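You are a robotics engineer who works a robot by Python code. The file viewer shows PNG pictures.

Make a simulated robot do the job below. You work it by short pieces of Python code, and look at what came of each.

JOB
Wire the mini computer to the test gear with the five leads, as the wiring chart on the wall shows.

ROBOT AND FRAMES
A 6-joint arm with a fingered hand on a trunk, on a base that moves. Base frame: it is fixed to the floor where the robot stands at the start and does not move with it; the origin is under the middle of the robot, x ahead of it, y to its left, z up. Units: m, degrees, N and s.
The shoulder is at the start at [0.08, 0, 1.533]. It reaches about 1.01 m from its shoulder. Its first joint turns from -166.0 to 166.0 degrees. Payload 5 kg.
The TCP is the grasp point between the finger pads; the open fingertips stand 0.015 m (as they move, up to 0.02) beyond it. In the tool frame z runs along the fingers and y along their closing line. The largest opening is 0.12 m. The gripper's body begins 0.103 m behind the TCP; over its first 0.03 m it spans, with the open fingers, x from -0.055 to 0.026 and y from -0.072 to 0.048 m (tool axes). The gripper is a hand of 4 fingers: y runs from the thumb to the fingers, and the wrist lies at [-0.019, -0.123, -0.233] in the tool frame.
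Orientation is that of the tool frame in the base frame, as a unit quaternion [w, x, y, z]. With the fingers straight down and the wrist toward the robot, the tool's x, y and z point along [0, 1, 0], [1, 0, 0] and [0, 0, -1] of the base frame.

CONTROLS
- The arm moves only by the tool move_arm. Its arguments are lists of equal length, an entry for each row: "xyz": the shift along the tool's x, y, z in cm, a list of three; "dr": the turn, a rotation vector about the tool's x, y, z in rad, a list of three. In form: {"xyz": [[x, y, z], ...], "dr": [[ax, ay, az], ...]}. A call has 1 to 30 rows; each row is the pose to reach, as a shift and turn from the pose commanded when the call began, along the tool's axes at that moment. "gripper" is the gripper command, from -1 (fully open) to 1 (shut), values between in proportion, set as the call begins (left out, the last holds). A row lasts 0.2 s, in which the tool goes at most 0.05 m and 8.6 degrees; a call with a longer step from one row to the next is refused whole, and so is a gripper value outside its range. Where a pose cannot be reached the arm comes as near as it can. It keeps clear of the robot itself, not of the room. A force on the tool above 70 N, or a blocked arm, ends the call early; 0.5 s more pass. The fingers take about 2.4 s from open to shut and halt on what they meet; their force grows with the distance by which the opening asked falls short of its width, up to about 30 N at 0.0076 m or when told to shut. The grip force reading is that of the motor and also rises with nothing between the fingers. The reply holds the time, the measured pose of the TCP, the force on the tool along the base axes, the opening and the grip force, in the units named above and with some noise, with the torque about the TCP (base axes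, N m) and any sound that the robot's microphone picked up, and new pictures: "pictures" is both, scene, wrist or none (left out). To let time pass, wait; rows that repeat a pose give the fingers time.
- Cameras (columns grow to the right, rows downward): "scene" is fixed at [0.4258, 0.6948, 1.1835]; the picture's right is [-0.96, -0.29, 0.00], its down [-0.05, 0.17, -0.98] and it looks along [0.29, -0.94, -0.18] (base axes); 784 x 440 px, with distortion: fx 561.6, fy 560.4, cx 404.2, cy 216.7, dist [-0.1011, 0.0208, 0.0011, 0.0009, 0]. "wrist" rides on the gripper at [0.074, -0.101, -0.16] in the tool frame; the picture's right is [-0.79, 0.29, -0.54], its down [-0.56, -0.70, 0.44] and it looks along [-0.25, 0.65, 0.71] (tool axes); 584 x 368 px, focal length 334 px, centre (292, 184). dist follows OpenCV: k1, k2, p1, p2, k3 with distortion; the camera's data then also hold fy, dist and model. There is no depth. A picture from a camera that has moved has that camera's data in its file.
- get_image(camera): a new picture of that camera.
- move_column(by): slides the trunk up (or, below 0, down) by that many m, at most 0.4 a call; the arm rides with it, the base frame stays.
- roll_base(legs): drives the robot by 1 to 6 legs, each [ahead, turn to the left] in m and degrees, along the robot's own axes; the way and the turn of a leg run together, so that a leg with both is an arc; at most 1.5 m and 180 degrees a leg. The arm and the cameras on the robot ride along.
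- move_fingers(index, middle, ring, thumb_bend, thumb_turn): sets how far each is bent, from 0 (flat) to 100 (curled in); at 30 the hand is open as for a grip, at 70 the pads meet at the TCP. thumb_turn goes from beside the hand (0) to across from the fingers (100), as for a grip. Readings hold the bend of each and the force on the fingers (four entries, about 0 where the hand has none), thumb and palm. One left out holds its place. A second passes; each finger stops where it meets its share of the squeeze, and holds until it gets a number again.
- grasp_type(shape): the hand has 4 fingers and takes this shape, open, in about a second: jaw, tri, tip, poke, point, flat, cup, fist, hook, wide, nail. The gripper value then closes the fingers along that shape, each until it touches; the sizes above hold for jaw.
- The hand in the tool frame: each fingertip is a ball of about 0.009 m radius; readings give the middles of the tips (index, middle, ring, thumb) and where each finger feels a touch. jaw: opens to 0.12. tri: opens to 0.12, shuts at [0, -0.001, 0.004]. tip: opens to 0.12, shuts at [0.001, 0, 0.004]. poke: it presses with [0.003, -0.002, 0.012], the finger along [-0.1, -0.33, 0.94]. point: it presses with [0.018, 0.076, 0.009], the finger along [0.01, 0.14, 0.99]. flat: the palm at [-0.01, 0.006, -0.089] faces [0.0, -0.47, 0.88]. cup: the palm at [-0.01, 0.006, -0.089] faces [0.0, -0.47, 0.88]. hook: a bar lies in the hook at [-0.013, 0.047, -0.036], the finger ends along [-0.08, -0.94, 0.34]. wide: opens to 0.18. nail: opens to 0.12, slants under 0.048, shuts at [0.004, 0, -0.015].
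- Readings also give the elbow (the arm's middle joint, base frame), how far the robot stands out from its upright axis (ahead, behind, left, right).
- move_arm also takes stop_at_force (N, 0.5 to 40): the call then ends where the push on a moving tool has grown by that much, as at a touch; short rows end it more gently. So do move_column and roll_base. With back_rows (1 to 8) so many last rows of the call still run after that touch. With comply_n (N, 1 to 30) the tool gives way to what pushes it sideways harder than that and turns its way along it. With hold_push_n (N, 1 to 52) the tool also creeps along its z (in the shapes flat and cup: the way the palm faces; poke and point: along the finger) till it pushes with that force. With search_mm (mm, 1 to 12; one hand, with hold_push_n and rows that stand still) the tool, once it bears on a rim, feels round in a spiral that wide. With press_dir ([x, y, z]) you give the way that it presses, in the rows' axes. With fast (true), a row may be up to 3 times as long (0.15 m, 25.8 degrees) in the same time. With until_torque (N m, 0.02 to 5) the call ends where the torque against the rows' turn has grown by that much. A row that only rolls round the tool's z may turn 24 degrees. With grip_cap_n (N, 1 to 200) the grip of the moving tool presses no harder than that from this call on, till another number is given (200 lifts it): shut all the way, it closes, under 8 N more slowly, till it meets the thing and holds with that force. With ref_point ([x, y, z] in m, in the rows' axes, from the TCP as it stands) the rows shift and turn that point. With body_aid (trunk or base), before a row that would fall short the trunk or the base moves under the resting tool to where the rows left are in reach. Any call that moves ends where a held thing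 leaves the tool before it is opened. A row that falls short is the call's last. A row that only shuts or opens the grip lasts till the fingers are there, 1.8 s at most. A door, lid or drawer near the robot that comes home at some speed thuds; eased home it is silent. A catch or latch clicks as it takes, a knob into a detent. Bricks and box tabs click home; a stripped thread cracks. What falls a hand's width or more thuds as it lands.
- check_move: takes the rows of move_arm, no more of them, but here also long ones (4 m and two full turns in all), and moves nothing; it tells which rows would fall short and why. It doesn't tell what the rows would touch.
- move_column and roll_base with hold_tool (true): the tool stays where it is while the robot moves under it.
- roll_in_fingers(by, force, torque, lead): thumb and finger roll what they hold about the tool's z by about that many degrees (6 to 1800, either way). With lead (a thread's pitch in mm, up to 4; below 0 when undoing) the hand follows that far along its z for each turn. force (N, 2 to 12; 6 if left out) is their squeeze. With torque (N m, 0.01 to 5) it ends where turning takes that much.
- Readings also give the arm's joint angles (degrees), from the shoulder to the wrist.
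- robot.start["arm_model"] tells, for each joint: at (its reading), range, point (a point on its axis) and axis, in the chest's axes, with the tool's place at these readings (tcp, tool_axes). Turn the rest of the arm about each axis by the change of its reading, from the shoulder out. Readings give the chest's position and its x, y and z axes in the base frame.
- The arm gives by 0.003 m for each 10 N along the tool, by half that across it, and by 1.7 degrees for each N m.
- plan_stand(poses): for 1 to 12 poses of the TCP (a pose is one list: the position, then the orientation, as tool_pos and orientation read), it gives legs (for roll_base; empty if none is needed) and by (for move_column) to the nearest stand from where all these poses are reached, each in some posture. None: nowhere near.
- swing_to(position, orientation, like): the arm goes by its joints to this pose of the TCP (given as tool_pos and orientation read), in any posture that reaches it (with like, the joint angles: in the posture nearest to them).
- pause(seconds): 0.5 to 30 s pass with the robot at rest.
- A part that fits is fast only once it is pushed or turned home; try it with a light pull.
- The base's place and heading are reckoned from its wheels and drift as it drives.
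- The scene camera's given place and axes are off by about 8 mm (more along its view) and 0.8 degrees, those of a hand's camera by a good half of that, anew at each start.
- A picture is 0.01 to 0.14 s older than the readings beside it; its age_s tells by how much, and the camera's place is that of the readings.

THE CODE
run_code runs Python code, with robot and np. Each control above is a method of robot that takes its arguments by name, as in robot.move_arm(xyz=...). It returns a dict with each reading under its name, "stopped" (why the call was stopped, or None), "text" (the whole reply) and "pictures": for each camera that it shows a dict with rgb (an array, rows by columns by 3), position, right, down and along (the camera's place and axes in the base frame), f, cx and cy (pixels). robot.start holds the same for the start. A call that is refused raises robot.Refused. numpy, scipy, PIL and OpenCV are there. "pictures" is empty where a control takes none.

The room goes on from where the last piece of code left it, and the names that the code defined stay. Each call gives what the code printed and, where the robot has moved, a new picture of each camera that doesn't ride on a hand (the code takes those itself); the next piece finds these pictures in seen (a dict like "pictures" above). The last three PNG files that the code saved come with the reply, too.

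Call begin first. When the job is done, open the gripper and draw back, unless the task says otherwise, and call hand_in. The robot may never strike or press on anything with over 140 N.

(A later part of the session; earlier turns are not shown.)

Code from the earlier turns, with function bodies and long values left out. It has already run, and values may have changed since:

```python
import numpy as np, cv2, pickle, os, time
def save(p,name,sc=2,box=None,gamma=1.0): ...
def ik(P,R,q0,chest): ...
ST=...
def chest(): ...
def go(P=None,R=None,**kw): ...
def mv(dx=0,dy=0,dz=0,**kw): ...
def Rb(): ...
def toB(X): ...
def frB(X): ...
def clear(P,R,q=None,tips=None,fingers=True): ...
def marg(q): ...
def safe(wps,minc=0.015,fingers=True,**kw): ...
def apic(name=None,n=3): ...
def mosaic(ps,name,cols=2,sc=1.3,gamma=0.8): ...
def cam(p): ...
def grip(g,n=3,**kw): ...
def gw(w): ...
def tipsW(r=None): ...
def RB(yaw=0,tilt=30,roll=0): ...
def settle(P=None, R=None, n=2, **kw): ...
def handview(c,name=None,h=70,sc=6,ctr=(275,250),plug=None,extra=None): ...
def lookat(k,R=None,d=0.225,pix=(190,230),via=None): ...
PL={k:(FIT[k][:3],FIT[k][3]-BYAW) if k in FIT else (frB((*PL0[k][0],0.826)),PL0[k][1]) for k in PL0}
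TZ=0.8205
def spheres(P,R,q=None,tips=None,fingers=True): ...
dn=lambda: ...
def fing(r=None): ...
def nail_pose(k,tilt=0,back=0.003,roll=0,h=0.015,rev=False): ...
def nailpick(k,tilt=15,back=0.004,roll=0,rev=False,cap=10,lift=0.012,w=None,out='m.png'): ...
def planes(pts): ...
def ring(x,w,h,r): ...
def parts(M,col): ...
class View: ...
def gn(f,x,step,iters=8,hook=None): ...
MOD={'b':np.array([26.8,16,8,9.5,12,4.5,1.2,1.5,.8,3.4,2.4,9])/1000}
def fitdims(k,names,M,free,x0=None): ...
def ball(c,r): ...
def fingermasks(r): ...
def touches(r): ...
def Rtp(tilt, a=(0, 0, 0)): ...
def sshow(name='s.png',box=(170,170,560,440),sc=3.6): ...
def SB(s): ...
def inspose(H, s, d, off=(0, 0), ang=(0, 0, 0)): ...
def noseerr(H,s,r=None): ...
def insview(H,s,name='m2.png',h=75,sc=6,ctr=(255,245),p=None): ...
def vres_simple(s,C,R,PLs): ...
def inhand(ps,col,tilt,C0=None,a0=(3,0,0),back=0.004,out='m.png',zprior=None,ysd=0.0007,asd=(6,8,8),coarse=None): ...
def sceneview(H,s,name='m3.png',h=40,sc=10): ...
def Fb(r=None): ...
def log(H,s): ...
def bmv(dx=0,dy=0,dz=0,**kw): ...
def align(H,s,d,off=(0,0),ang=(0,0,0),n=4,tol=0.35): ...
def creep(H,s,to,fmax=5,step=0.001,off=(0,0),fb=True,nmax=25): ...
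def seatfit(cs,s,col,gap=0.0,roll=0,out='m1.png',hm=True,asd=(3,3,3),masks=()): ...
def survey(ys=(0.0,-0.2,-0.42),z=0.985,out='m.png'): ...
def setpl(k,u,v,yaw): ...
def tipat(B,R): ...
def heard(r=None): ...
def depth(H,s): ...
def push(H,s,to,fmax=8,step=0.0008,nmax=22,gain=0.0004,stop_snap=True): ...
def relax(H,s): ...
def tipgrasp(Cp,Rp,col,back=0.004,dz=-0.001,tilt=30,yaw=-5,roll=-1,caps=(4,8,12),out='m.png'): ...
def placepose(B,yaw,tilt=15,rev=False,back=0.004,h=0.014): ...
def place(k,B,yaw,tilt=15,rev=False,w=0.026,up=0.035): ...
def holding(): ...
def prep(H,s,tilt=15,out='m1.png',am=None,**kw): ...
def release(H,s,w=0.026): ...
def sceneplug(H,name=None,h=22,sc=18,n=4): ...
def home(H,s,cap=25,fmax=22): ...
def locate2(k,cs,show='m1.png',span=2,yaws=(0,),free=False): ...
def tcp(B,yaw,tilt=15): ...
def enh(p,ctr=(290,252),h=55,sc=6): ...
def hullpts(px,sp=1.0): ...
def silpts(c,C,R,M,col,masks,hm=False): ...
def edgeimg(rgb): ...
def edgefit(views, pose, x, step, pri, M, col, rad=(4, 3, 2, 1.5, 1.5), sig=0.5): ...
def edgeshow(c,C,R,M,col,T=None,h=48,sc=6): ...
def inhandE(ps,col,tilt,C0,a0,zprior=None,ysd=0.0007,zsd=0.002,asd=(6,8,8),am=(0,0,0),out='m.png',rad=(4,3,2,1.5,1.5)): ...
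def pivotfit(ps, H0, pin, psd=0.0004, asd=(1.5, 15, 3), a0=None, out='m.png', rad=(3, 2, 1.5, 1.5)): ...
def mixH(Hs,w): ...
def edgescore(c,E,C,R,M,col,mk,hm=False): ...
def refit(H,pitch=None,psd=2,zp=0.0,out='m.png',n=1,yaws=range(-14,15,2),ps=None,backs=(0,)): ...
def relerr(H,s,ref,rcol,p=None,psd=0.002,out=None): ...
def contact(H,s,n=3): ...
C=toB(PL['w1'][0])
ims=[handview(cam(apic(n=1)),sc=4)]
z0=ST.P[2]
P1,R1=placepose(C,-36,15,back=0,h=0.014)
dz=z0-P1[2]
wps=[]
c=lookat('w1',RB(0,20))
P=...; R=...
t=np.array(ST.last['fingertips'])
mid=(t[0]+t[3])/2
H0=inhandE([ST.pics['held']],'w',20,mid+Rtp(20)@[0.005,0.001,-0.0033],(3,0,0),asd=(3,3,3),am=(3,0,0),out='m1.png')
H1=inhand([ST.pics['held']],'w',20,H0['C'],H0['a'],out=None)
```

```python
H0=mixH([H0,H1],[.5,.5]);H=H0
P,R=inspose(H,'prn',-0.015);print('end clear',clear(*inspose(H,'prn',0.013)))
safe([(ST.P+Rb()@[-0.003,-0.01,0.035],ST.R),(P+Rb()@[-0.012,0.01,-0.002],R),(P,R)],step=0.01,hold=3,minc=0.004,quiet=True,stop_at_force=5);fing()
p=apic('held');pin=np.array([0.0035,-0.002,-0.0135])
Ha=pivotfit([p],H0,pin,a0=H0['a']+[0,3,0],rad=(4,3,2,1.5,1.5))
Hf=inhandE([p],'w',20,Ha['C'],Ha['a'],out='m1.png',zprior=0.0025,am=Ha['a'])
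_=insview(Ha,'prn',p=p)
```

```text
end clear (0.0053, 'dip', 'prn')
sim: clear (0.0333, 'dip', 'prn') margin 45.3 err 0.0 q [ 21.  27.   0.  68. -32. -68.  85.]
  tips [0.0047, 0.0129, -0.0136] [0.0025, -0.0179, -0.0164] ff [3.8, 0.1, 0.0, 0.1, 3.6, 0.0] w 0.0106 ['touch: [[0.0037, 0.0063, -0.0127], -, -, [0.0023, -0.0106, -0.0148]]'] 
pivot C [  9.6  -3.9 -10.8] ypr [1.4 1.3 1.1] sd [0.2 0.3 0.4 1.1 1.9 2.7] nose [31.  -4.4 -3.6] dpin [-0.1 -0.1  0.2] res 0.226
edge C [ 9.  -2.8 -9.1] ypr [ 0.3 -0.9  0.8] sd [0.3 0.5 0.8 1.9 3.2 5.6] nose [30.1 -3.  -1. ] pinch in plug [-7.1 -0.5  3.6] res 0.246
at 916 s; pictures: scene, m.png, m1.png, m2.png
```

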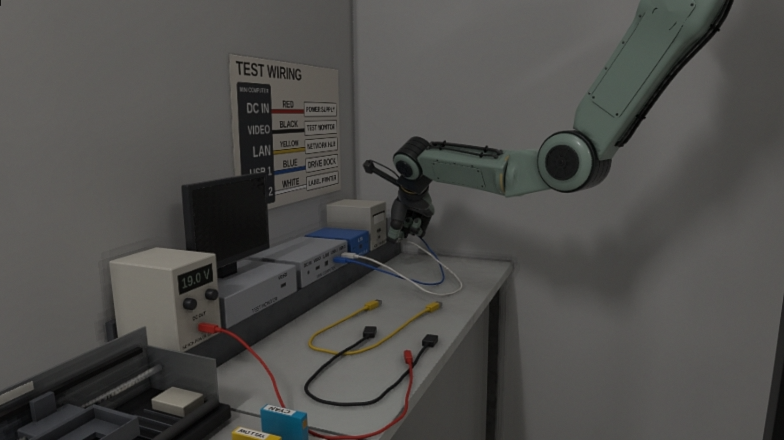

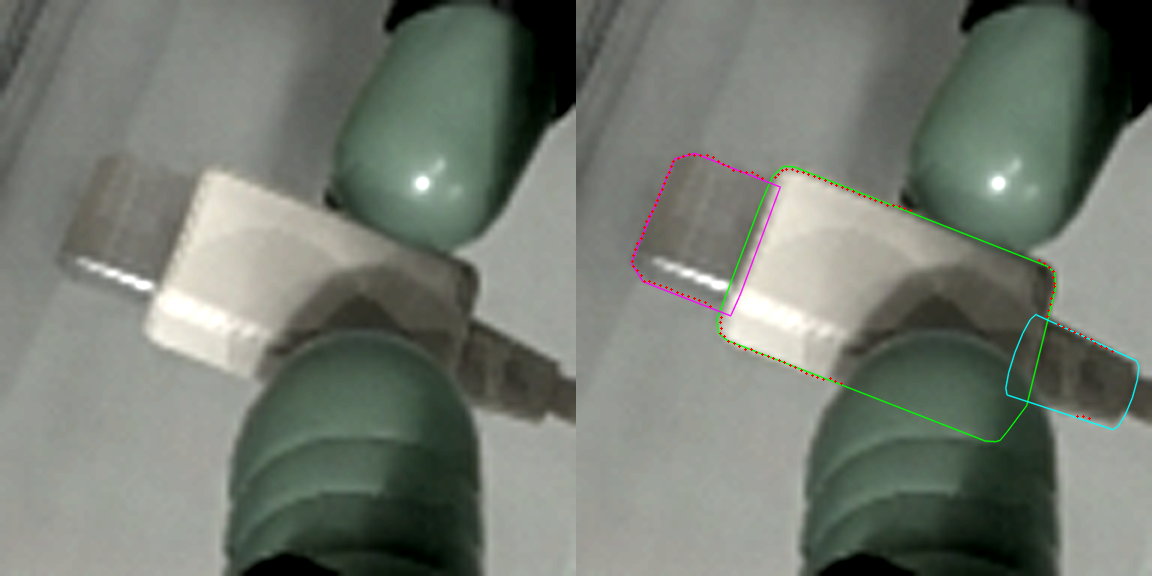

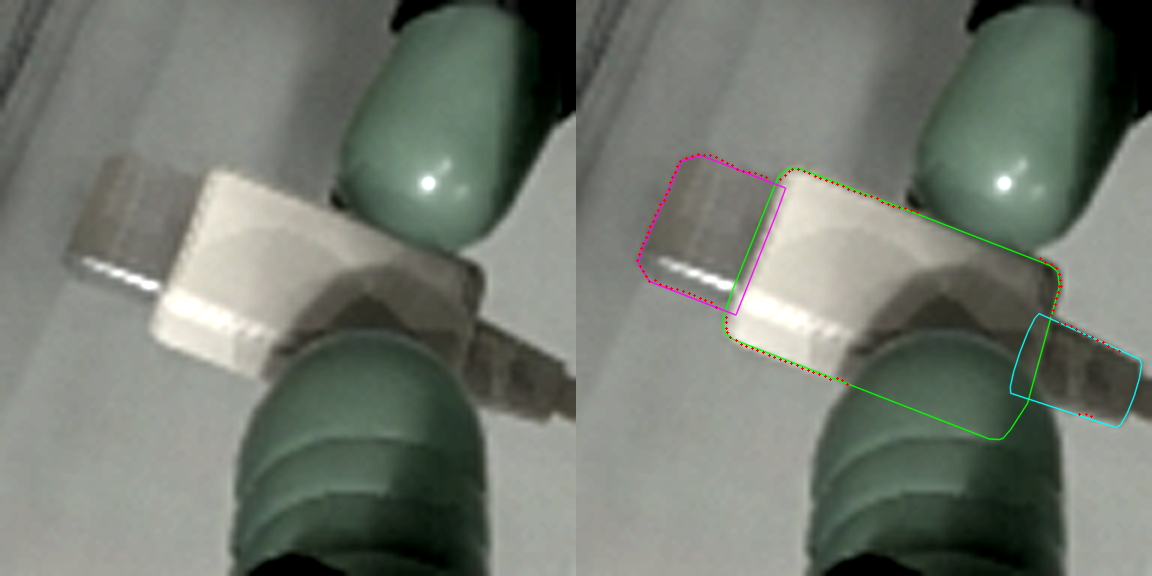

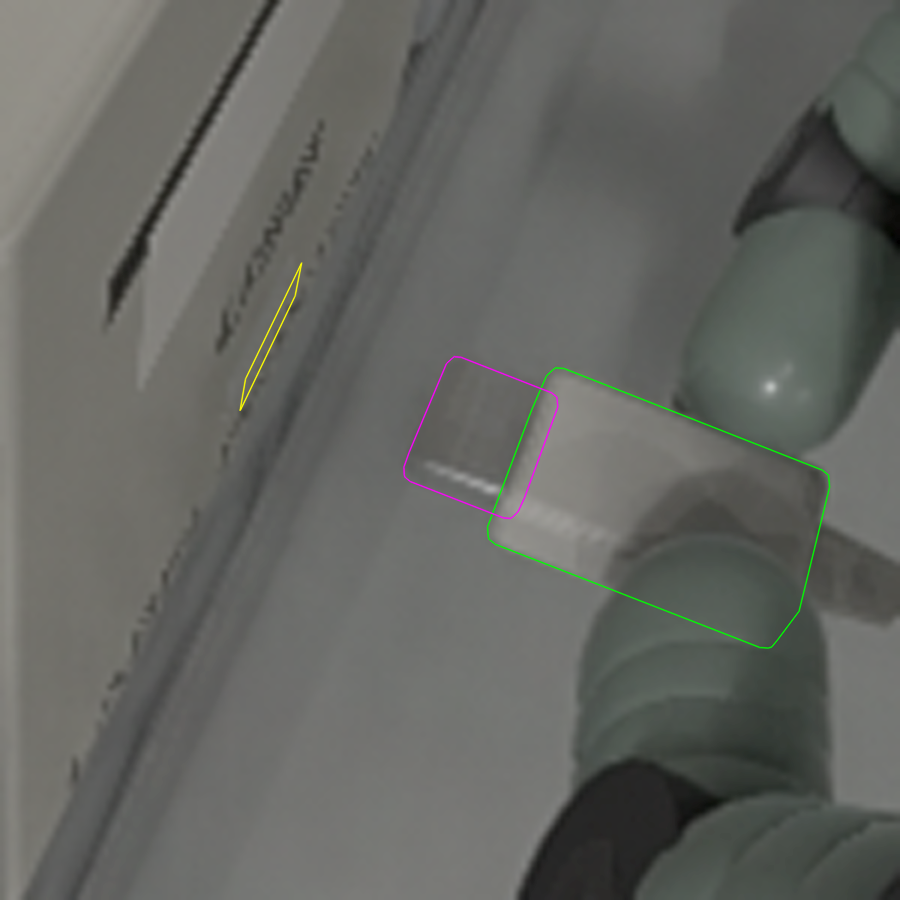

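```python
H=mixH([Ha,Hf],[.7,.3]);OFF=(-0.0003,0.0007)
align(H,'prn',-0.003,off=OFF)
creep(H,'prn',0.004,fmax=1.5,off=OFF)
grip(1,3,grip_cap_n=15)
push(H,'prn',0.0075,fmax=5,step=0.0008)
p=apic('held');mosaic([enh(p,(275,250),55,7)],'m.png',1,1,1)
```

```text
nose [-2.1 -0.6  0.4] ang [-0.1 -0.4  0.3] F [-0.4  0.1 -0.1] ff 4.1 4.1 tips [  4.7  12.9 -13.6   2.5 -17.9 -16.4]  
nose [-0.7  0.1  0.9] ang [-0.1 -0.4  0.2] F [-0.3 -0.2 -0.1] ff 4.2 4.1 tips [  4.7  12.9 -13.6   2.5 -17.9 -16.4]  
nose [-0.8  0.1  0.9] ang [-0.1 -0.4  0.2] F [ 0.1 -0.1 -0.2] ff 4.1 4.2 tips [  4.7  12.9 -13.6   2.5 -17.9 -16.4]  
nose [ 0.5 -1.3  0.7] ang [-0.1 -0.4  0.3] F [ 0.1 -0.3 -0.3] ff 4.2 4.1 tips [  4.7  12.9 -13.6   2.5 -17.9 -16.4]  
nose [ 0.9 -0.6 -0.6] ang [-0.1 -0.5  0.3] F [-0.5 -0.  -0.1] ff 4.2 4.2 tips [  5.2  13.1 -14.9   2.5 -17.9 -16.4]  
nose [ 1.9  0.1 -0.1] ang [-0.1 -0.4  0.2] F [-2.6  0.1  0.3] ff 7.5 7.4 tips [  5.4  13.  -14.3   2.9 -16.2 -16.9]  
d 1.6 nose [ 2.   0.2 -0. ] ang [-0.1 -0.4  0.2] F [-2.6  0.1  0.2] ff 12.9 13.1 tips [  5.2  11.2 -14.3   2.9 -16.2 -16.9]  
d 3.0 nose [3.7 0.9 0.1] ang [-0.  -0.4  0.2] F [-4.   0.8  0.2] ff 12.9 13.4 tips [  5.2  11.2 -14.3   2.9 -16.2 -16.9]  
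d 3.0 nose [3.7 0.9 0.1] ang [-0.  -0.4  0.2] F [-3.6  0.3  0.3] ff 12.9 13.4 tips [  5.2  11.2 -14.3   2.9 -16.2 -16.9]  
d 3.2 nose [ 4.1  0.4 -1. ] ang [-0.1 -0.5  0.2] F [-5.5  0.5  0.4] ff 12.9 13.4 tips [  5.3  12.9 -14.    2.9 -16.2 -16.9]
at 928 s; pictures: scene, m.png
```

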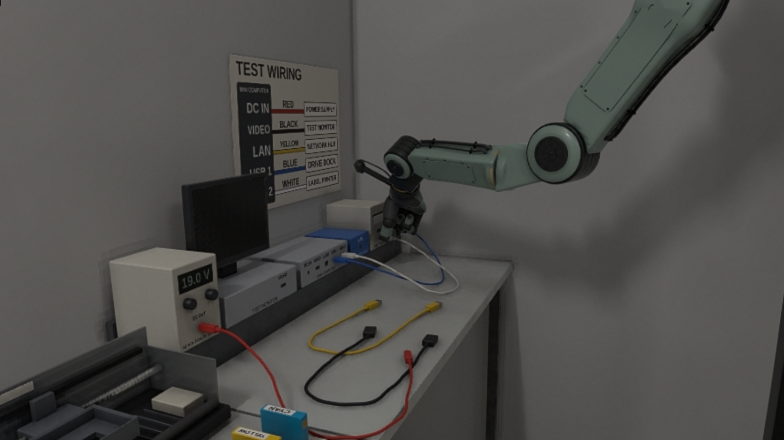

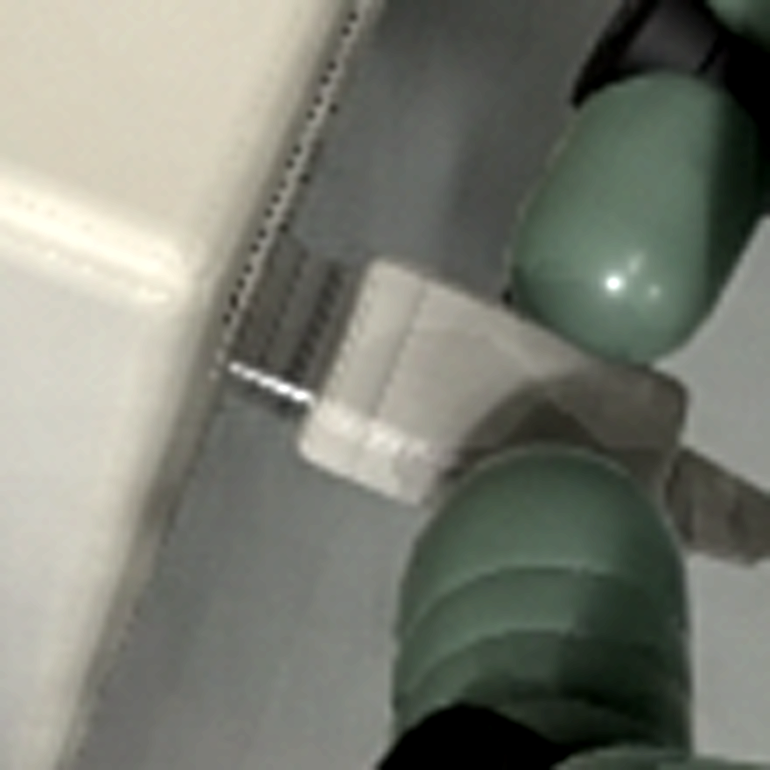

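```python
ok=push(H,'prn',0.014,fmax=9,step=0.001)
p=apic('held');mosaic([enh(p,(275,250),55,7)],'m.png',1,1,1)
```

```text
d 3.5 nose [ 4.4  0.4 -0.3] ang [-0.1 -0.4  0.2] F [-5.8  0.2  0.2] ff 13.1 13.4 tips [  5.3  12.9 -14.    2.9 -16.2 -16.9]  
d 3.6 nose [ 4.7  0.3 -1.2] ang [-0.1 -0.5  0.3] F [-6.8 -0.1  0.5] ff 13.1 13.6 tips [  5.3  12.9 -14.    2.9 -16.2 -16.9]  
d 5.0 nose [ 6.2 -0.2  0.4] ang [-0.1 -0.5  0.2] F [-6.9 -0.3  0.6] ff 12.5 12.8 tips [  5.1  11.6 -13.5   2.9 -16.2 -16.9]  
d 5.7 nose [ 7.  -0.4  0.9] ang [-0.1 -0.4  0.2] F [-7.6 -0.2  0.3] ff 12.4 13.0 tips [  5.1  11.6 -13.5   2.9 -16.2 -16.9]  
d 5.6 nose [ 7.1 -0.4 -1.1] ang [-0.2 -0.5  0.3] F [-8.8  0.   1.1] ff 12.7 13.3 tips [  5.5  12.9 -13.8   2.2 -16.7 -17.2]  
d 6.7 nose [ 8.2 -1.1  1.1] ang [-0.1 -0.4  0.2] F [-8.8 -0.2  0.6] ff 12.3 12.6 tips [  5.   12.3 -13.8   2.2 -16.7 -17.2]  
d 7.2 nose [ 9.  -1.   0.4] ang [-0.  -0.5  0.2] F [-10.5   0.5   0.8] ff 12.0 13.3 tips [  5.   12.3 -13.8   2.2 -16.7 -17.2]
at 934 s; pictures: scene, m.png
```

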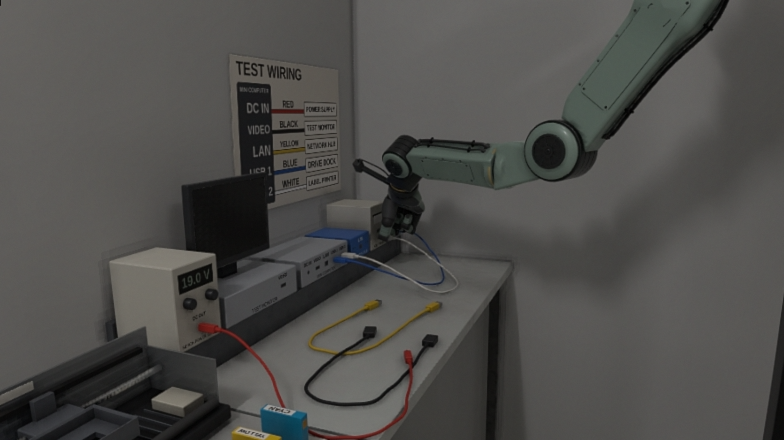

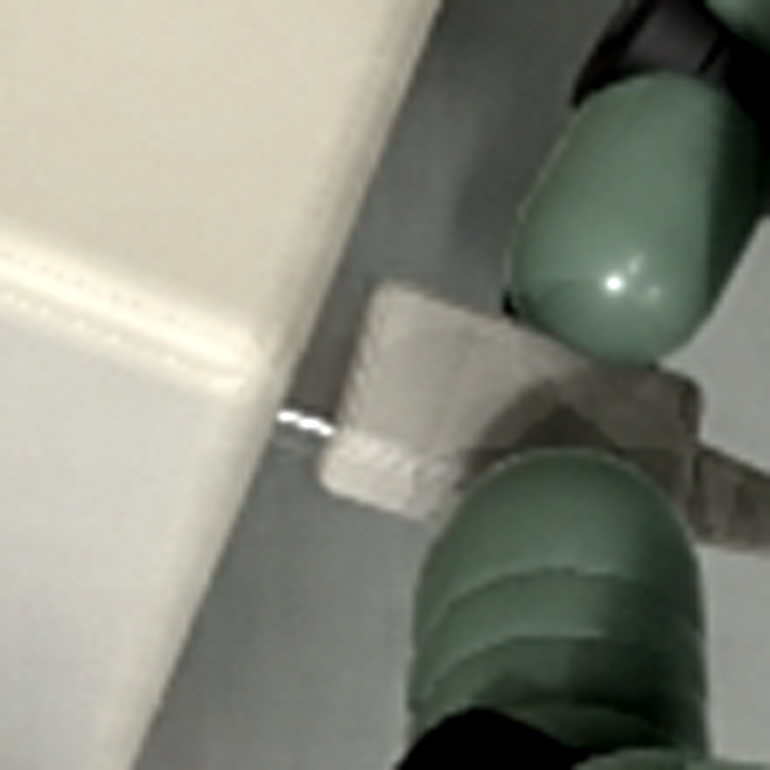

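```python
bmv(0,0.0012,0,hold=2);log(H,'prn')
grip(1,3,grip_cap_n=20)
ok=push(H,'prn',0.015,fmax=17,step=0.001)
if ok: push(H,'prn',0.03,fmax=14,step=0.0011,nmax=5,stop_snap=False)
fing();p=apic('held');mosaic([enh(p,(275,250),55,7)],'m.png',1,1,1)
```

```text
nose [ 9.8 -0.5  0.7] ang [-0.1 -0.5  0.2] F [-9.6 -0.5  0.8] ff 12.1 12.0 tips [  5.   12.3 -13.8   3.4 -17.4 -16.5]  
d 9.5 nose [11.   0.1  0.7] ang [-0.1 -0.5  0.2] F [-9.1 -0.1  1.2] ff 17.4 17.6 tips [  5.   12.3 -13.8   4.  -17.2 -17.2]  
d 10.5 nose [12.   0.9  1. ] ang [-0.1 -0.5  0.2] F [-8.9 -0.1  0.9] ff 17.4 17.6 tips [  5.   12.3 -13.8   4.  -17.2 -17.2]  
d 11.0 nose [12.5 -0.3  1.1] ang [-0.1 -0.5  0.2] F [-8.6  0.4  0.9] ff 17.2 18.5 tips [  5.   12.3 -13.8   2.7 -17.2 -17.3] ['heard: snap'] 
d 12.2 nose [13.7  0.5  1.8] ang [-0.2 -0.4  0.2] F [-8.7  0.2  0.6] ff 17.3 17.9 tips [  5.   12.3 -13.8   2.7 -17.2 -17.3]  
d 12.6 nose [14.4  0.2  1.2] ang [-0.2 -0.5  0.2] F [-10.9   1.    1.5] ff 17.0 18.5 tips [  5.   12.3 -13.8   2.7 -17.2 -17.3]  
d 13.0 nose [15.   0.9  1.4] ang [-0.2 -0.5  0.3] F [-11.6   0.2   1.5] ff 17.4 17.7 tips [  5.   12.3 -13.8   2.7 -17.2 -17.3]  
d 13.7 nose [16.   0.8  1.9] ang [-0.2 -0.5  0.3] F [-13.    1.    1.8] ff 17.2 18.9 tips [  5.   12.3 -13.8   2.7 -17.2 -17.3]  
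d 13.9 nose [16.2  0.6  2.1] ang [-0.2 -0.6  0.3] F [-13.1   0.7   0.5] ff 17.2 18.7 tips [  5.   12.3 -13.8   3.3 -17.4 -15.4]  
  tips [0.005, 0.0123, -0.0138] [0.0033, -0.0174, -0.0154] ff [17.2, 0.1, 0.0, 0.0, 18.7, 0.0] w 0.0078 ['touch: [[0.0011, 0.0057, -0.008], -, -, [-0.0001, -0.0098, -0.0094]]']
at 943 s; pictures: scene, m.png
```

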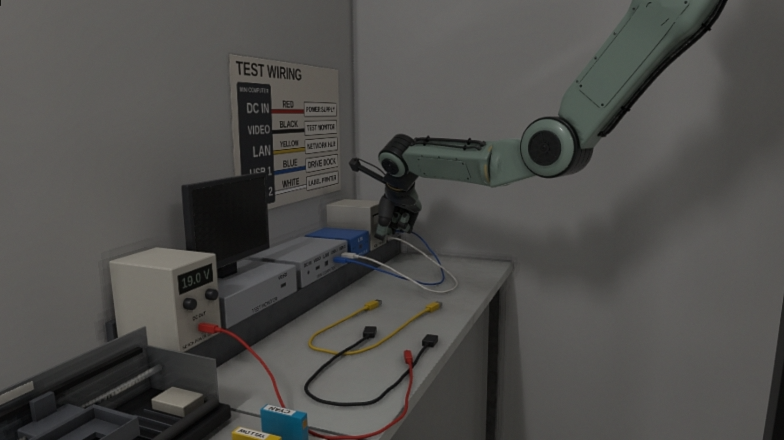

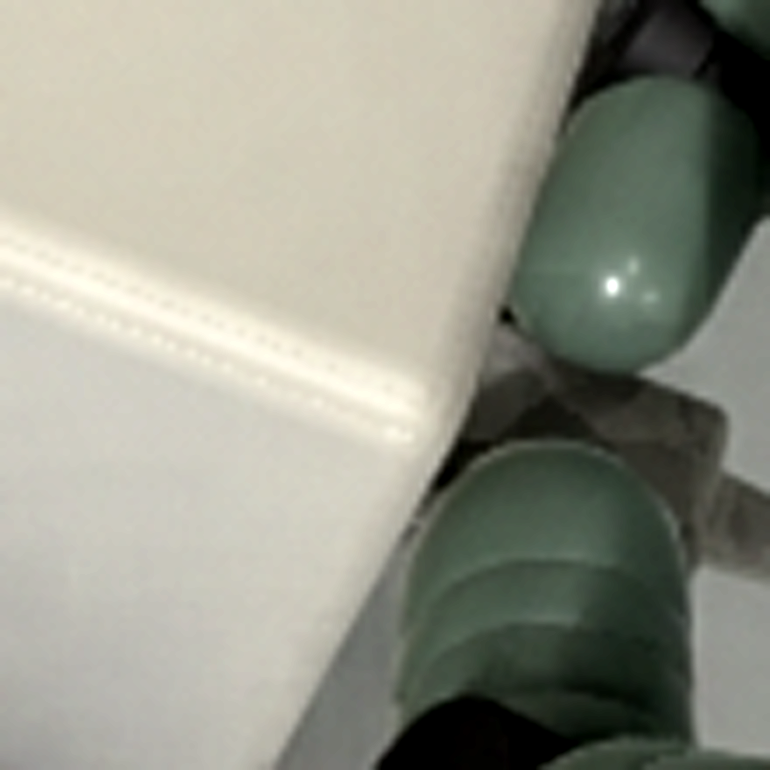

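```python
release(H,'prn',0.026)
safe([(frB((-0.085,-0.575,0.945)),RB(10,42))],quiet=True,minc=0.01,hold=2)
c1=cam(apic());save(c1['rgb'],'m2.png',2)
_=seatfit([c1],'prn','w',out='m.png');_=seatfit([c1],'dock','b')
```

```text
nose [13.8  0.6  3.7] ang [-0.1 -0.4  0.2] F [-0.8 -1.9  0.5] ff 17.6 15.9 tips [  5.   12.3 -13.8   4.4 -16.3 -16.2]  
nose [14.6  1.2  4.2] ang [-0.1 -0.4  0.2] F [-0.4 -0.6  0.4] ff 0.0 0.0 tips [  3.8  22.5 -15.2   2.7 -23.8 -15.9]  
sim: clear (0.0479, 'dip', 'prn') margin 46.4 err 0.0 q [ 33.  11.   0.  93.  -8. -51.  65.]
seat prn front [-0.6  0.7 -0. ] ypr [-0.  -0.2  0.7]
seat dock front [-0.2  0.9 -0.4] ypr [-3.9  4.9 -0.6]
at 952 s; pictures: scene, m2.png, m.png, m1.png
```

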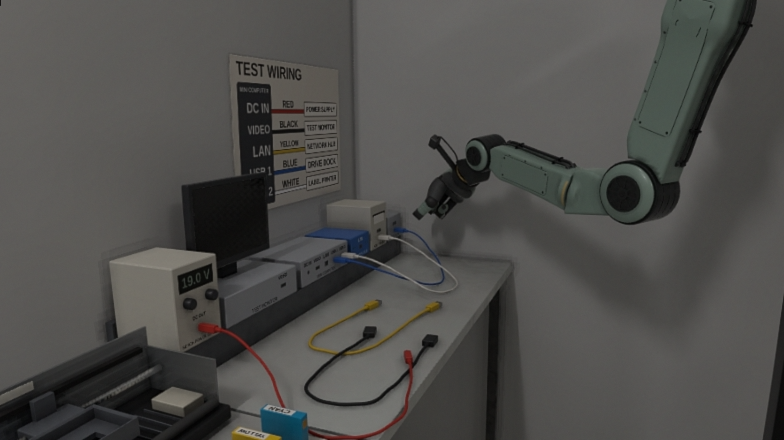

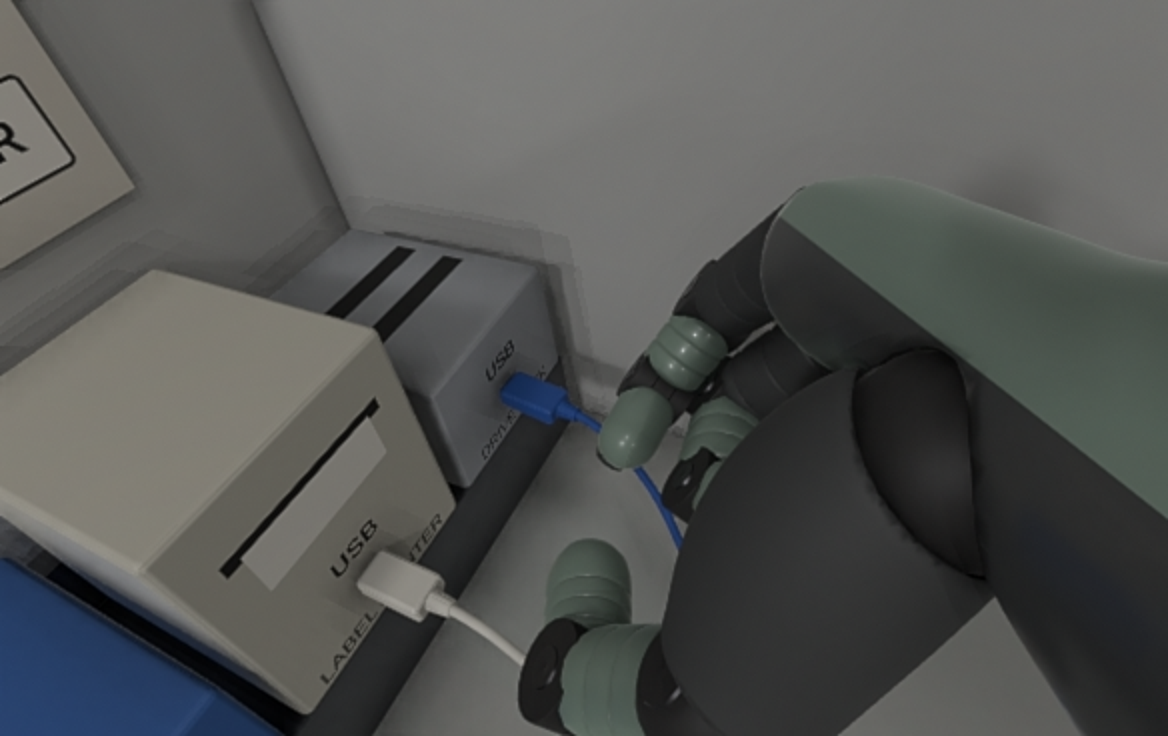

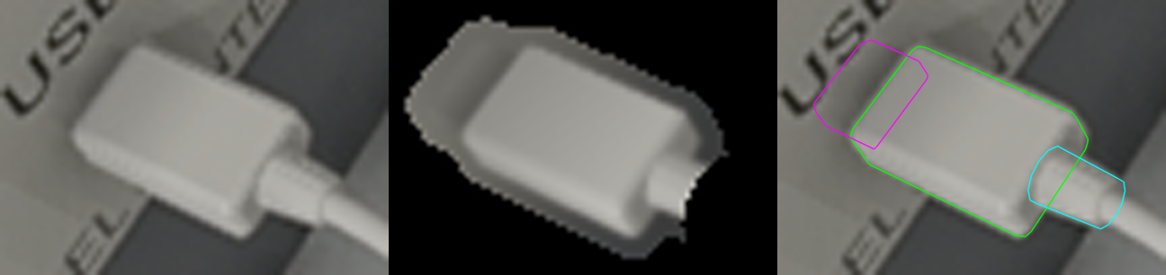

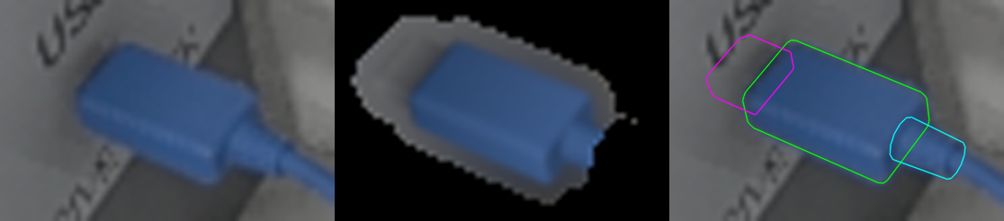

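```python
prev=None
for k in sorted(k for k in ST.pics if isinstance(k,int)):
    l=ST.pics[k]['last']
    if l['clock']>330: break
    s=(l.get('shape'),l['finger forces'][0]>1)
    if s!=prev: print(k,l['clock'],s,toB(l['tool_pos']).round(3),l['finger forces'][0],l['gripper_width'])
    prev=s
print(MOD)
```

```text
1 0.9 ('tip', False) [-0.382  0.213  1.207] 0.0 0.1159
36 116.0 ('nail', False) [-0.356  0.334  1.1  ] 0.0 0.0295
42 140.3 ('tip', False) [-0.073 -0.568  0.86 ] 0.0 0.0323
45 158.2 ('tip', True) [-0.112 -0.401  0.835] 3.3 0.0286
47 162.7 ('tip', False) [-0.112 -0.4    0.853] 0.0 0.0005
50 174.0 ('nail', False) [-0.125 -0.451  0.866] 0.0 0.0275
52 178.5 ('nail', True) [-0.119 -0.399  0.814] 1.7 0.0274
60 207.8 ('tip', False) [-0.138 -0.456  0.865] 0.0 0.0266
62 215.5 ('tip', True) [-0.121 -0.397  0.836] 4.8 0.0083
63 218.8 ('tip', False) [-0.121 -0.396  0.847] 0.0 0.0
67 228.9 ('nail', False) [-0.145 -0.457  0.865] 0.0 0.0277
69 236.4 ('nail', True) [-0.121 -0.394  0.813] 4.7 0.0106
71 249.1 ('nail', False) [-0.278 -0.514  0.863] 0.0 0.0218
73 256.6 ('nail', True) [-0.27  -0.451  0.813] 4.8 0.0062
100 319.1 ('nail', False) [-0.11  -0.     0.971] 0.0 0.0204
{'b': array([0.0276, 0.0153, 0.0085, 0.0088, 0.0118, 0.0047, 0.0015, 0.0015, 0.0008, 0.0037, 0.0032, 0.009 ]), 'w': array([0.0276, 0.0153, 0.0085, 0.0088, 0.0118, 0.0047, 0.0015, 0.0015, 0.0008, 0.0037, 0.0032, 0.009 ]), 'k': array([0.0277, 0.0195, 0.0106, 0.0091, 0.014 , 0.0049, 0.0017, 0.0015, 0.0008, 0.0041, 0.003 , 0.009 ]), 'y': array([0.0279, 0.0134, 0.0117, 0.0119, 0.0115, 0.0082, 0.0017, 0.0015, 0.0008, 0.0045, 0.0042, 0.009 ]), 'r': array([0.0277, 0.0106, 0.0103, 0.0098, 0.0055, 0.0055, 0.0017, 0.002 , 0.0012, 0.0039, 0.003 , 0.009 ])}
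at 952 s; pictures: none, as the robot has not moved
```

```python
safe([(frB((-0.15,-0.45,0.99)),RB(20,25)),(frB((-0.17,-0.25,0.95)),RB(80,5))],quiet=True,minc=0.01)
grip(gw(0.031),4)
c=lookat('k1',RB(104,0));locate2('k1',[c],yaws=(-5,0,5))
save(c['rgb'],'m2.png',1.5)
for B,yaw in[((-0.09,-0.02),0),((-0.09,-0.02),-15)]:
    P,R=placepose(B,yaw,0,True);q,e=ik(P,R,ST.last['joint angles'],chest());print(round(e,4),round(marg(q)),q.round(0),clear(P+[0,0,0.02],R,q))
```

```text
sim: clear (0.0888, 'dip', 'prn') margin 27.8 err 0.0 q [  5.   2.   0. 118.  -0. -82.   9.]
sim: clear (0.0521, 'thumb', 'table') margin 34.4 err 0.0 q [  3.   4.   0. 101.  10. -69. -16.]
k1 [-0.1558 -0.1546  0.8262] -73.7 [] res 3.2
0.0 39 [ -9.  36.   0.  44.  38. -76. -88.] (0.0248, 'thumb', 'table')
0.0 44 [ -9.  29.   0.  56.  35. -71. -72.] (0.0248, 'thumb', 'table')
at 958 s; pictures: scene, m1.png, m2.png
```

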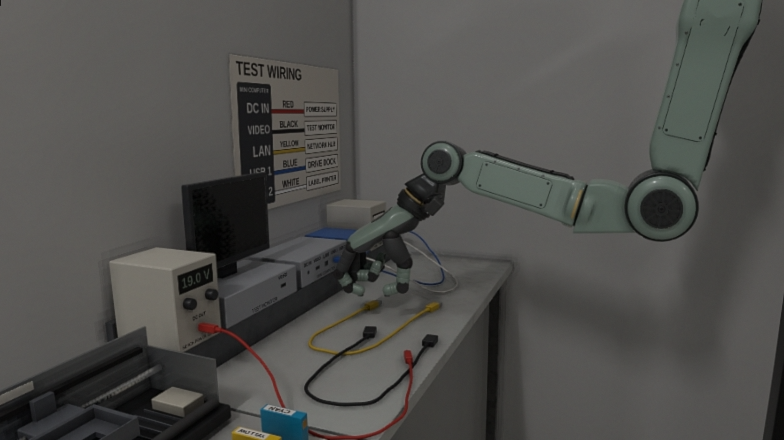

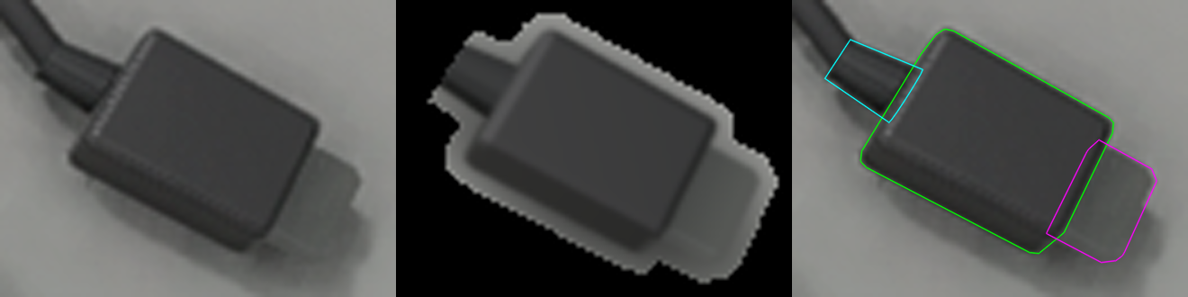

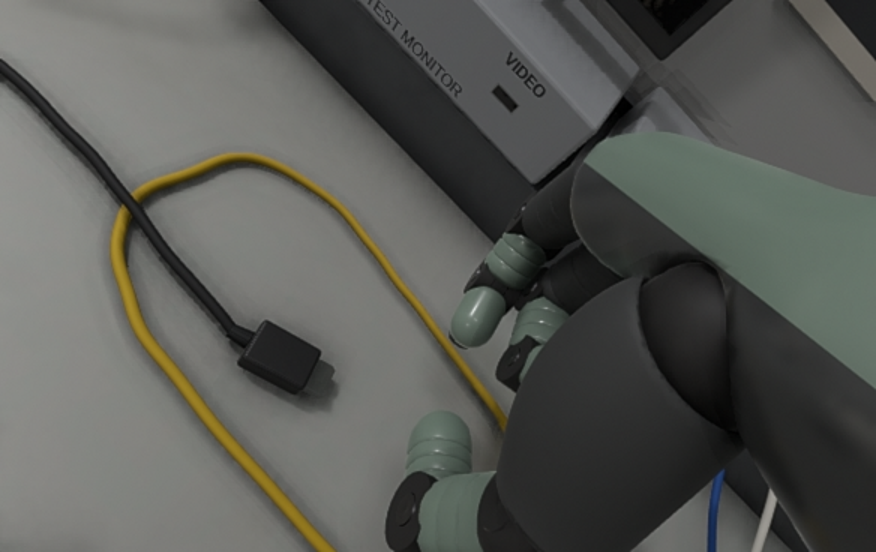

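```python
nailpick('k1',0,0.002,rev=True,cap=9)
```

```text
sim: clear (0.0248, 'thumb', 'table') margin 47.4 err 0.0 q [ -4.   2.   0.  98.   7. -64. -12.]
  tips [0.0041, 0.024, -0.0152] [0.0032, -0.0261, -0.0161] ff [1.3, 0.0, 0.0, 0.1, 0.1, 0.0] w 0.0305 ['touch: [[0.0084, 0.0193, -0.0051], -, -, -]'] 
  z [0.8285 0.8293]
  tips [0.0057, 0.0154, -0.0153] [0.0032, -0.0199, -0.0159] ff [5.7, 0.0, 0.0, 0.0, 4.8, 0.0] w 0.015 ['touch: [[0.0043, 0.0079, -0.0118], -, -, [0.0026, -0.0116, -0.0167]]'] 
  z [0.8285 0.8291]
  tips [0.0057, 0.0154, -0.0153] [0.0032, -0.0199, -0.0159] ff [4.7, 0.0, 0.1, 0.0, 4.6, 0.0] w 0.0149 ['touch: [[0.0033, 0.0084, -0.0145], -, -, [0.0029, -0.0128, -0.0162]]'] 
  tips [0.0054, 0.0155, -0.0134] [0.0036, -0.0184, -0.0177] ff [8.4, 0.0, 0.0, 0.0, 8.5, 0.0] w 0.0141 ['touch: [[0.0038, 0.0079, -0.0131], -, -, [0.0012, -0.0114, -0.0156]]']
at 968 s; pictures: scene, m.png
```

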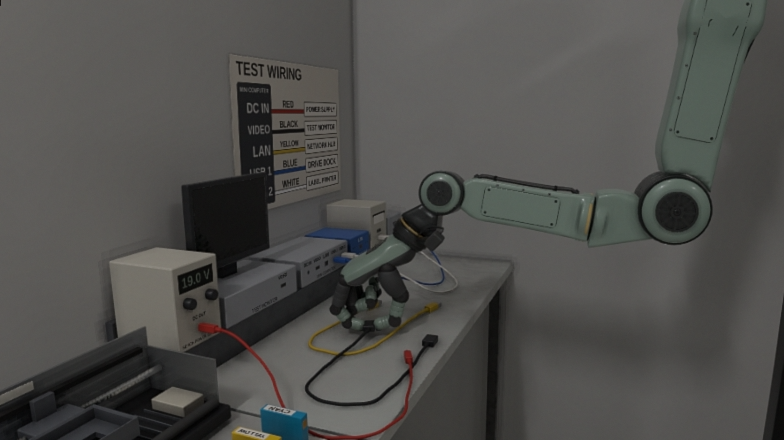

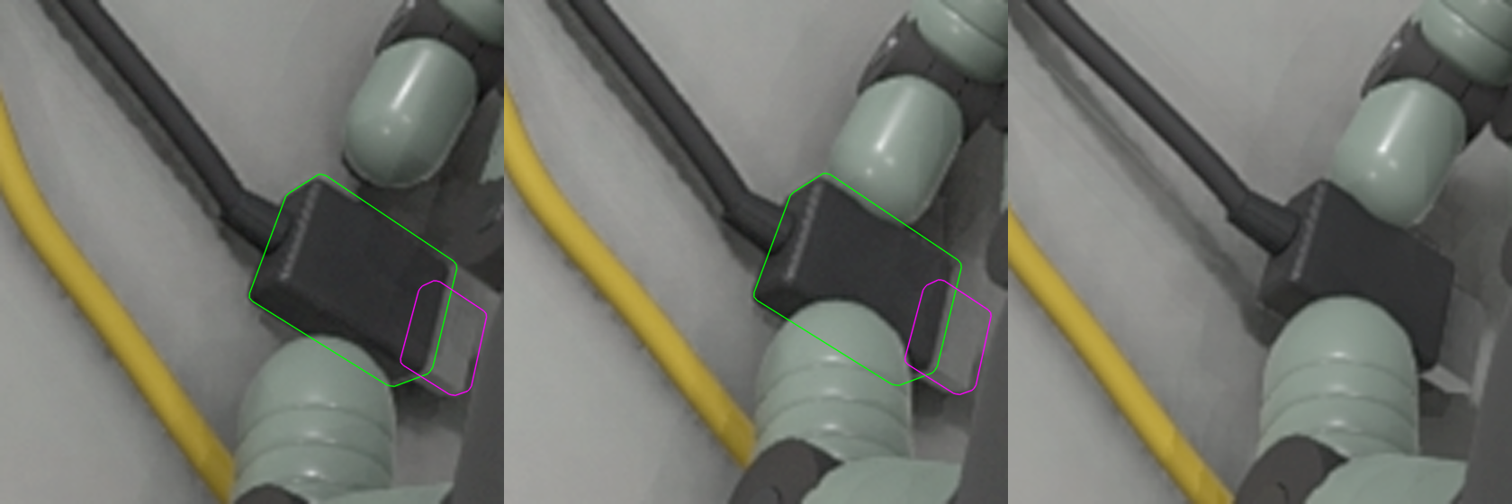

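```python
def tcpr(B,yaw): return tcp(B,yaw+180,0)
safe([tcpr((-0.15,-0.15,0.86),-70),tcpr((-0.105,-0.10,0.875),-42),tcpr((-0.082,-0.05,0.87),-18),tcpr((-0.082,-0.015,0.855),-3)],step=0.012,dstep=5,quiet=True,minc=0.008);fing()
sshow('m2.png',(200,240,480,440),4);save(apic()['rgb'],'m1.png',1.5)
```

```text
sim: clear (0.013, 'mcpR', 'knob1') margin 38.0 err 0.0 q [ -9.  37.   0.  47.  37. -77. -83.]
  tips [0.0061, 0.0145, -0.0145] [0.0021, -0.0201, -0.0173] ff [8.9, 0.0, 0.0, 0.1, 8.8, 0.1] w 0.0137 ['touch: [[0.0028, 0.0084, -0.0133], -, -, [0.0023, -0.0114, -0.0157]]']
at 972 s; pictures: scene, m2.png, m1.png
```

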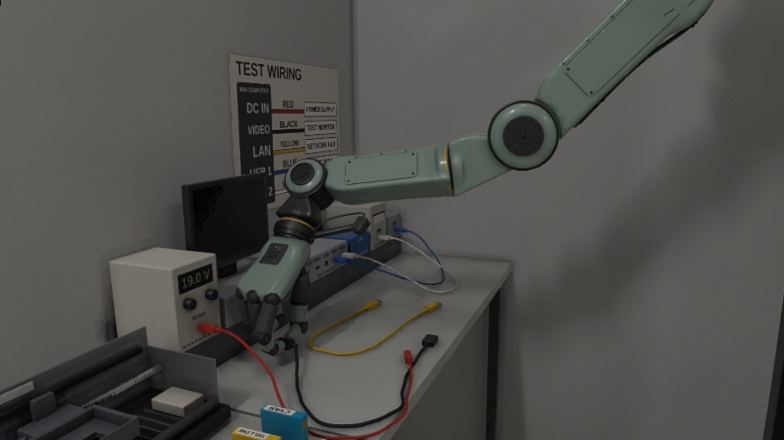

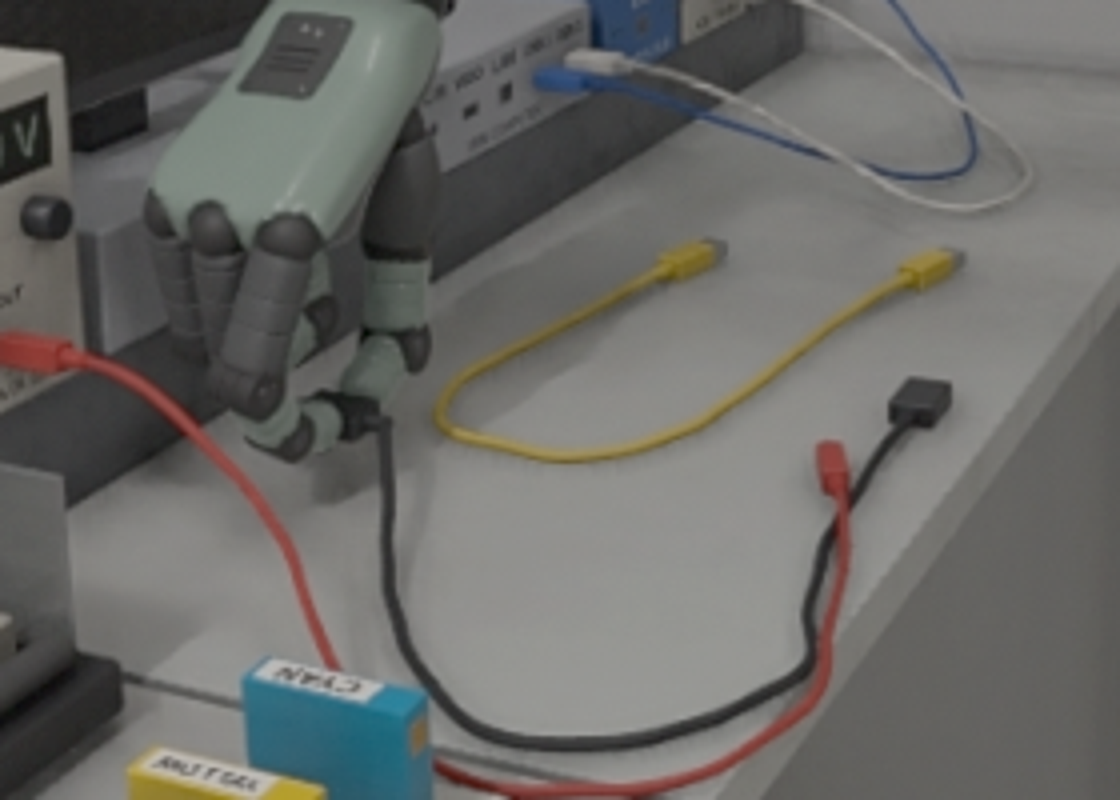

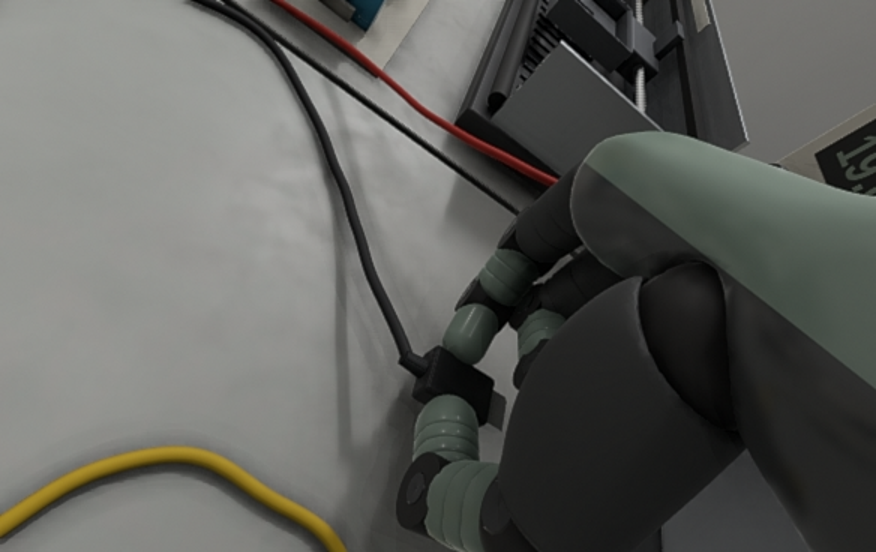

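```python
place('k1',(-0.085,-0.017),-3,0,rev=True,w=0.031,up=0.03)
safe([tcp((-0.12,-0.06,0.89),160,0),tcp((-0.14,-0.2,0.92),100,0)],quiet=True,minc=0.008)
grip(gw(0.025),4)
c=lookat('y1',RB(79,0));locate2('y1',[c],yaws=(-5,0,5))
save(c['rgb'],'m2.png',1.5)
```

```text
sim: clear (0.0196, 'mcpR', 'knob1') margin 37.2 err 0.0 q [ -9.  35.   0.  50.  37. -78. -82.]
  tips [0.0061, 0.0145, -0.0145] [0.0021, -0.0201, -0.0173] ff [8.9, 0.1, 0.0, 0.0, 8.7, 0.1] w 0.0137 ['touch: [[0.003, 0.0076, -0.0127], -, -, [0.0023, -0.0118, -0.0165]]'] 
down at [0.829  0.8307] [0.9, 0.4, -0.1]
sim: clear (0.045, 'knR', 'monb') margin 32.9 err 0.0 q [  1.   5.   0. 106.   6. -75.  -9.]
sim: clear (0.0446, 'pip', 'pc') margin 42.2 err 0.0 q [ 12.   8.   0.  97.  -0. -67.   1.]
y1 [-0.104  -0.2769  0.827 ] -102.7 [] res 3.43
at 985 s; pictures: scene, m1.png, m2.png
```

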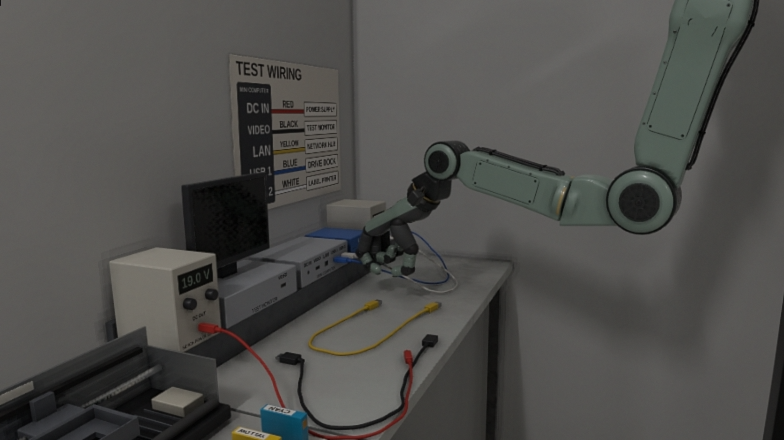

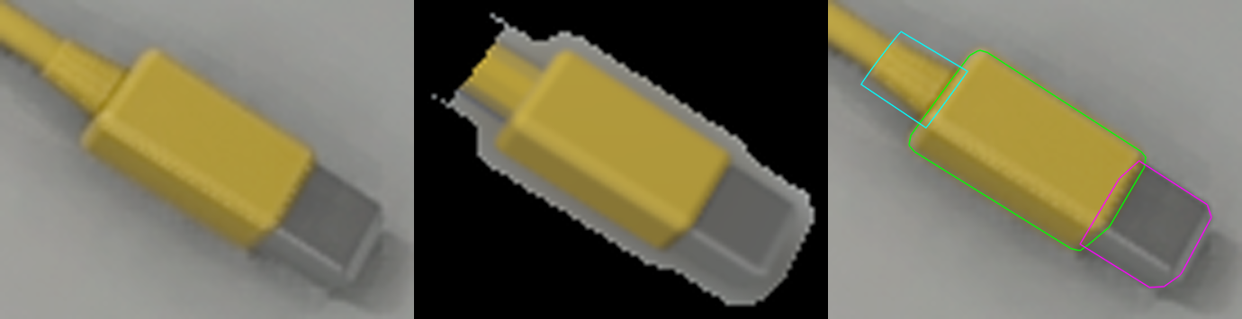

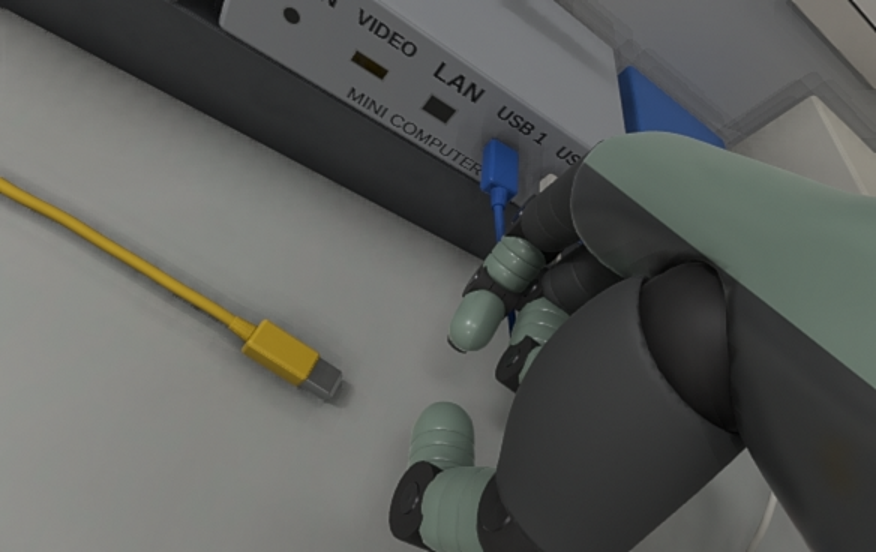

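```python
fing();print(toB(tipsW()).round(3))
print([(n,toB(cc).round(3)) for n,cc,r in spheres(ST.P,ST.R)][2:])
sshow('m2.png',(320,210,480,320),7)
```

```text
tips [0.0035, 0.0225, -0.015] [0.0034, -0.0225, -0.0169] ff [0.1, 0.1, 0.0, 0.0, 0.0, 0.0] w 0.0258 [] 
[[-0.091 -0.333  0.88 ]
 [-0.12  -0.343  0.921]
 [-0.127 -0.364  0.929]
 [-0.135 -0.325  0.882]]
[('palm', array([-0.13 , -0.349,  0.992])), ('mcp', array([-0.076, -0.325,  0.962])), ('mcpR', array([-0.087, -0.379,  0.962])), ('knR', array([-0.086, -0.375,  0.922])), ('knR2', array([-0.118, -0.367,  0.912])), ('knM', array([-0.115, -0.343,  0.906])), ('thb', array([-0.154, -0.315,  0.967])), ('flange', array([-0.186, -0.337,  1.032])), ('wr', array([-0.238, -0.326,  1.1  ])), ('idx', array([-0.091, -0.332,  0.882])), ('thumb', array([-0.135, -0.324,  0.884])), ('pip', array([-0.056, -0.332,  0.911])), ('dip', array([-0.072, -0.334,  0.885])), ('thip', array([-0.161, -0.319,  0.891])), ('thmp', array([-0.169, -0.317,  0.929]))]
at 985 s; pictures: m2.png
```

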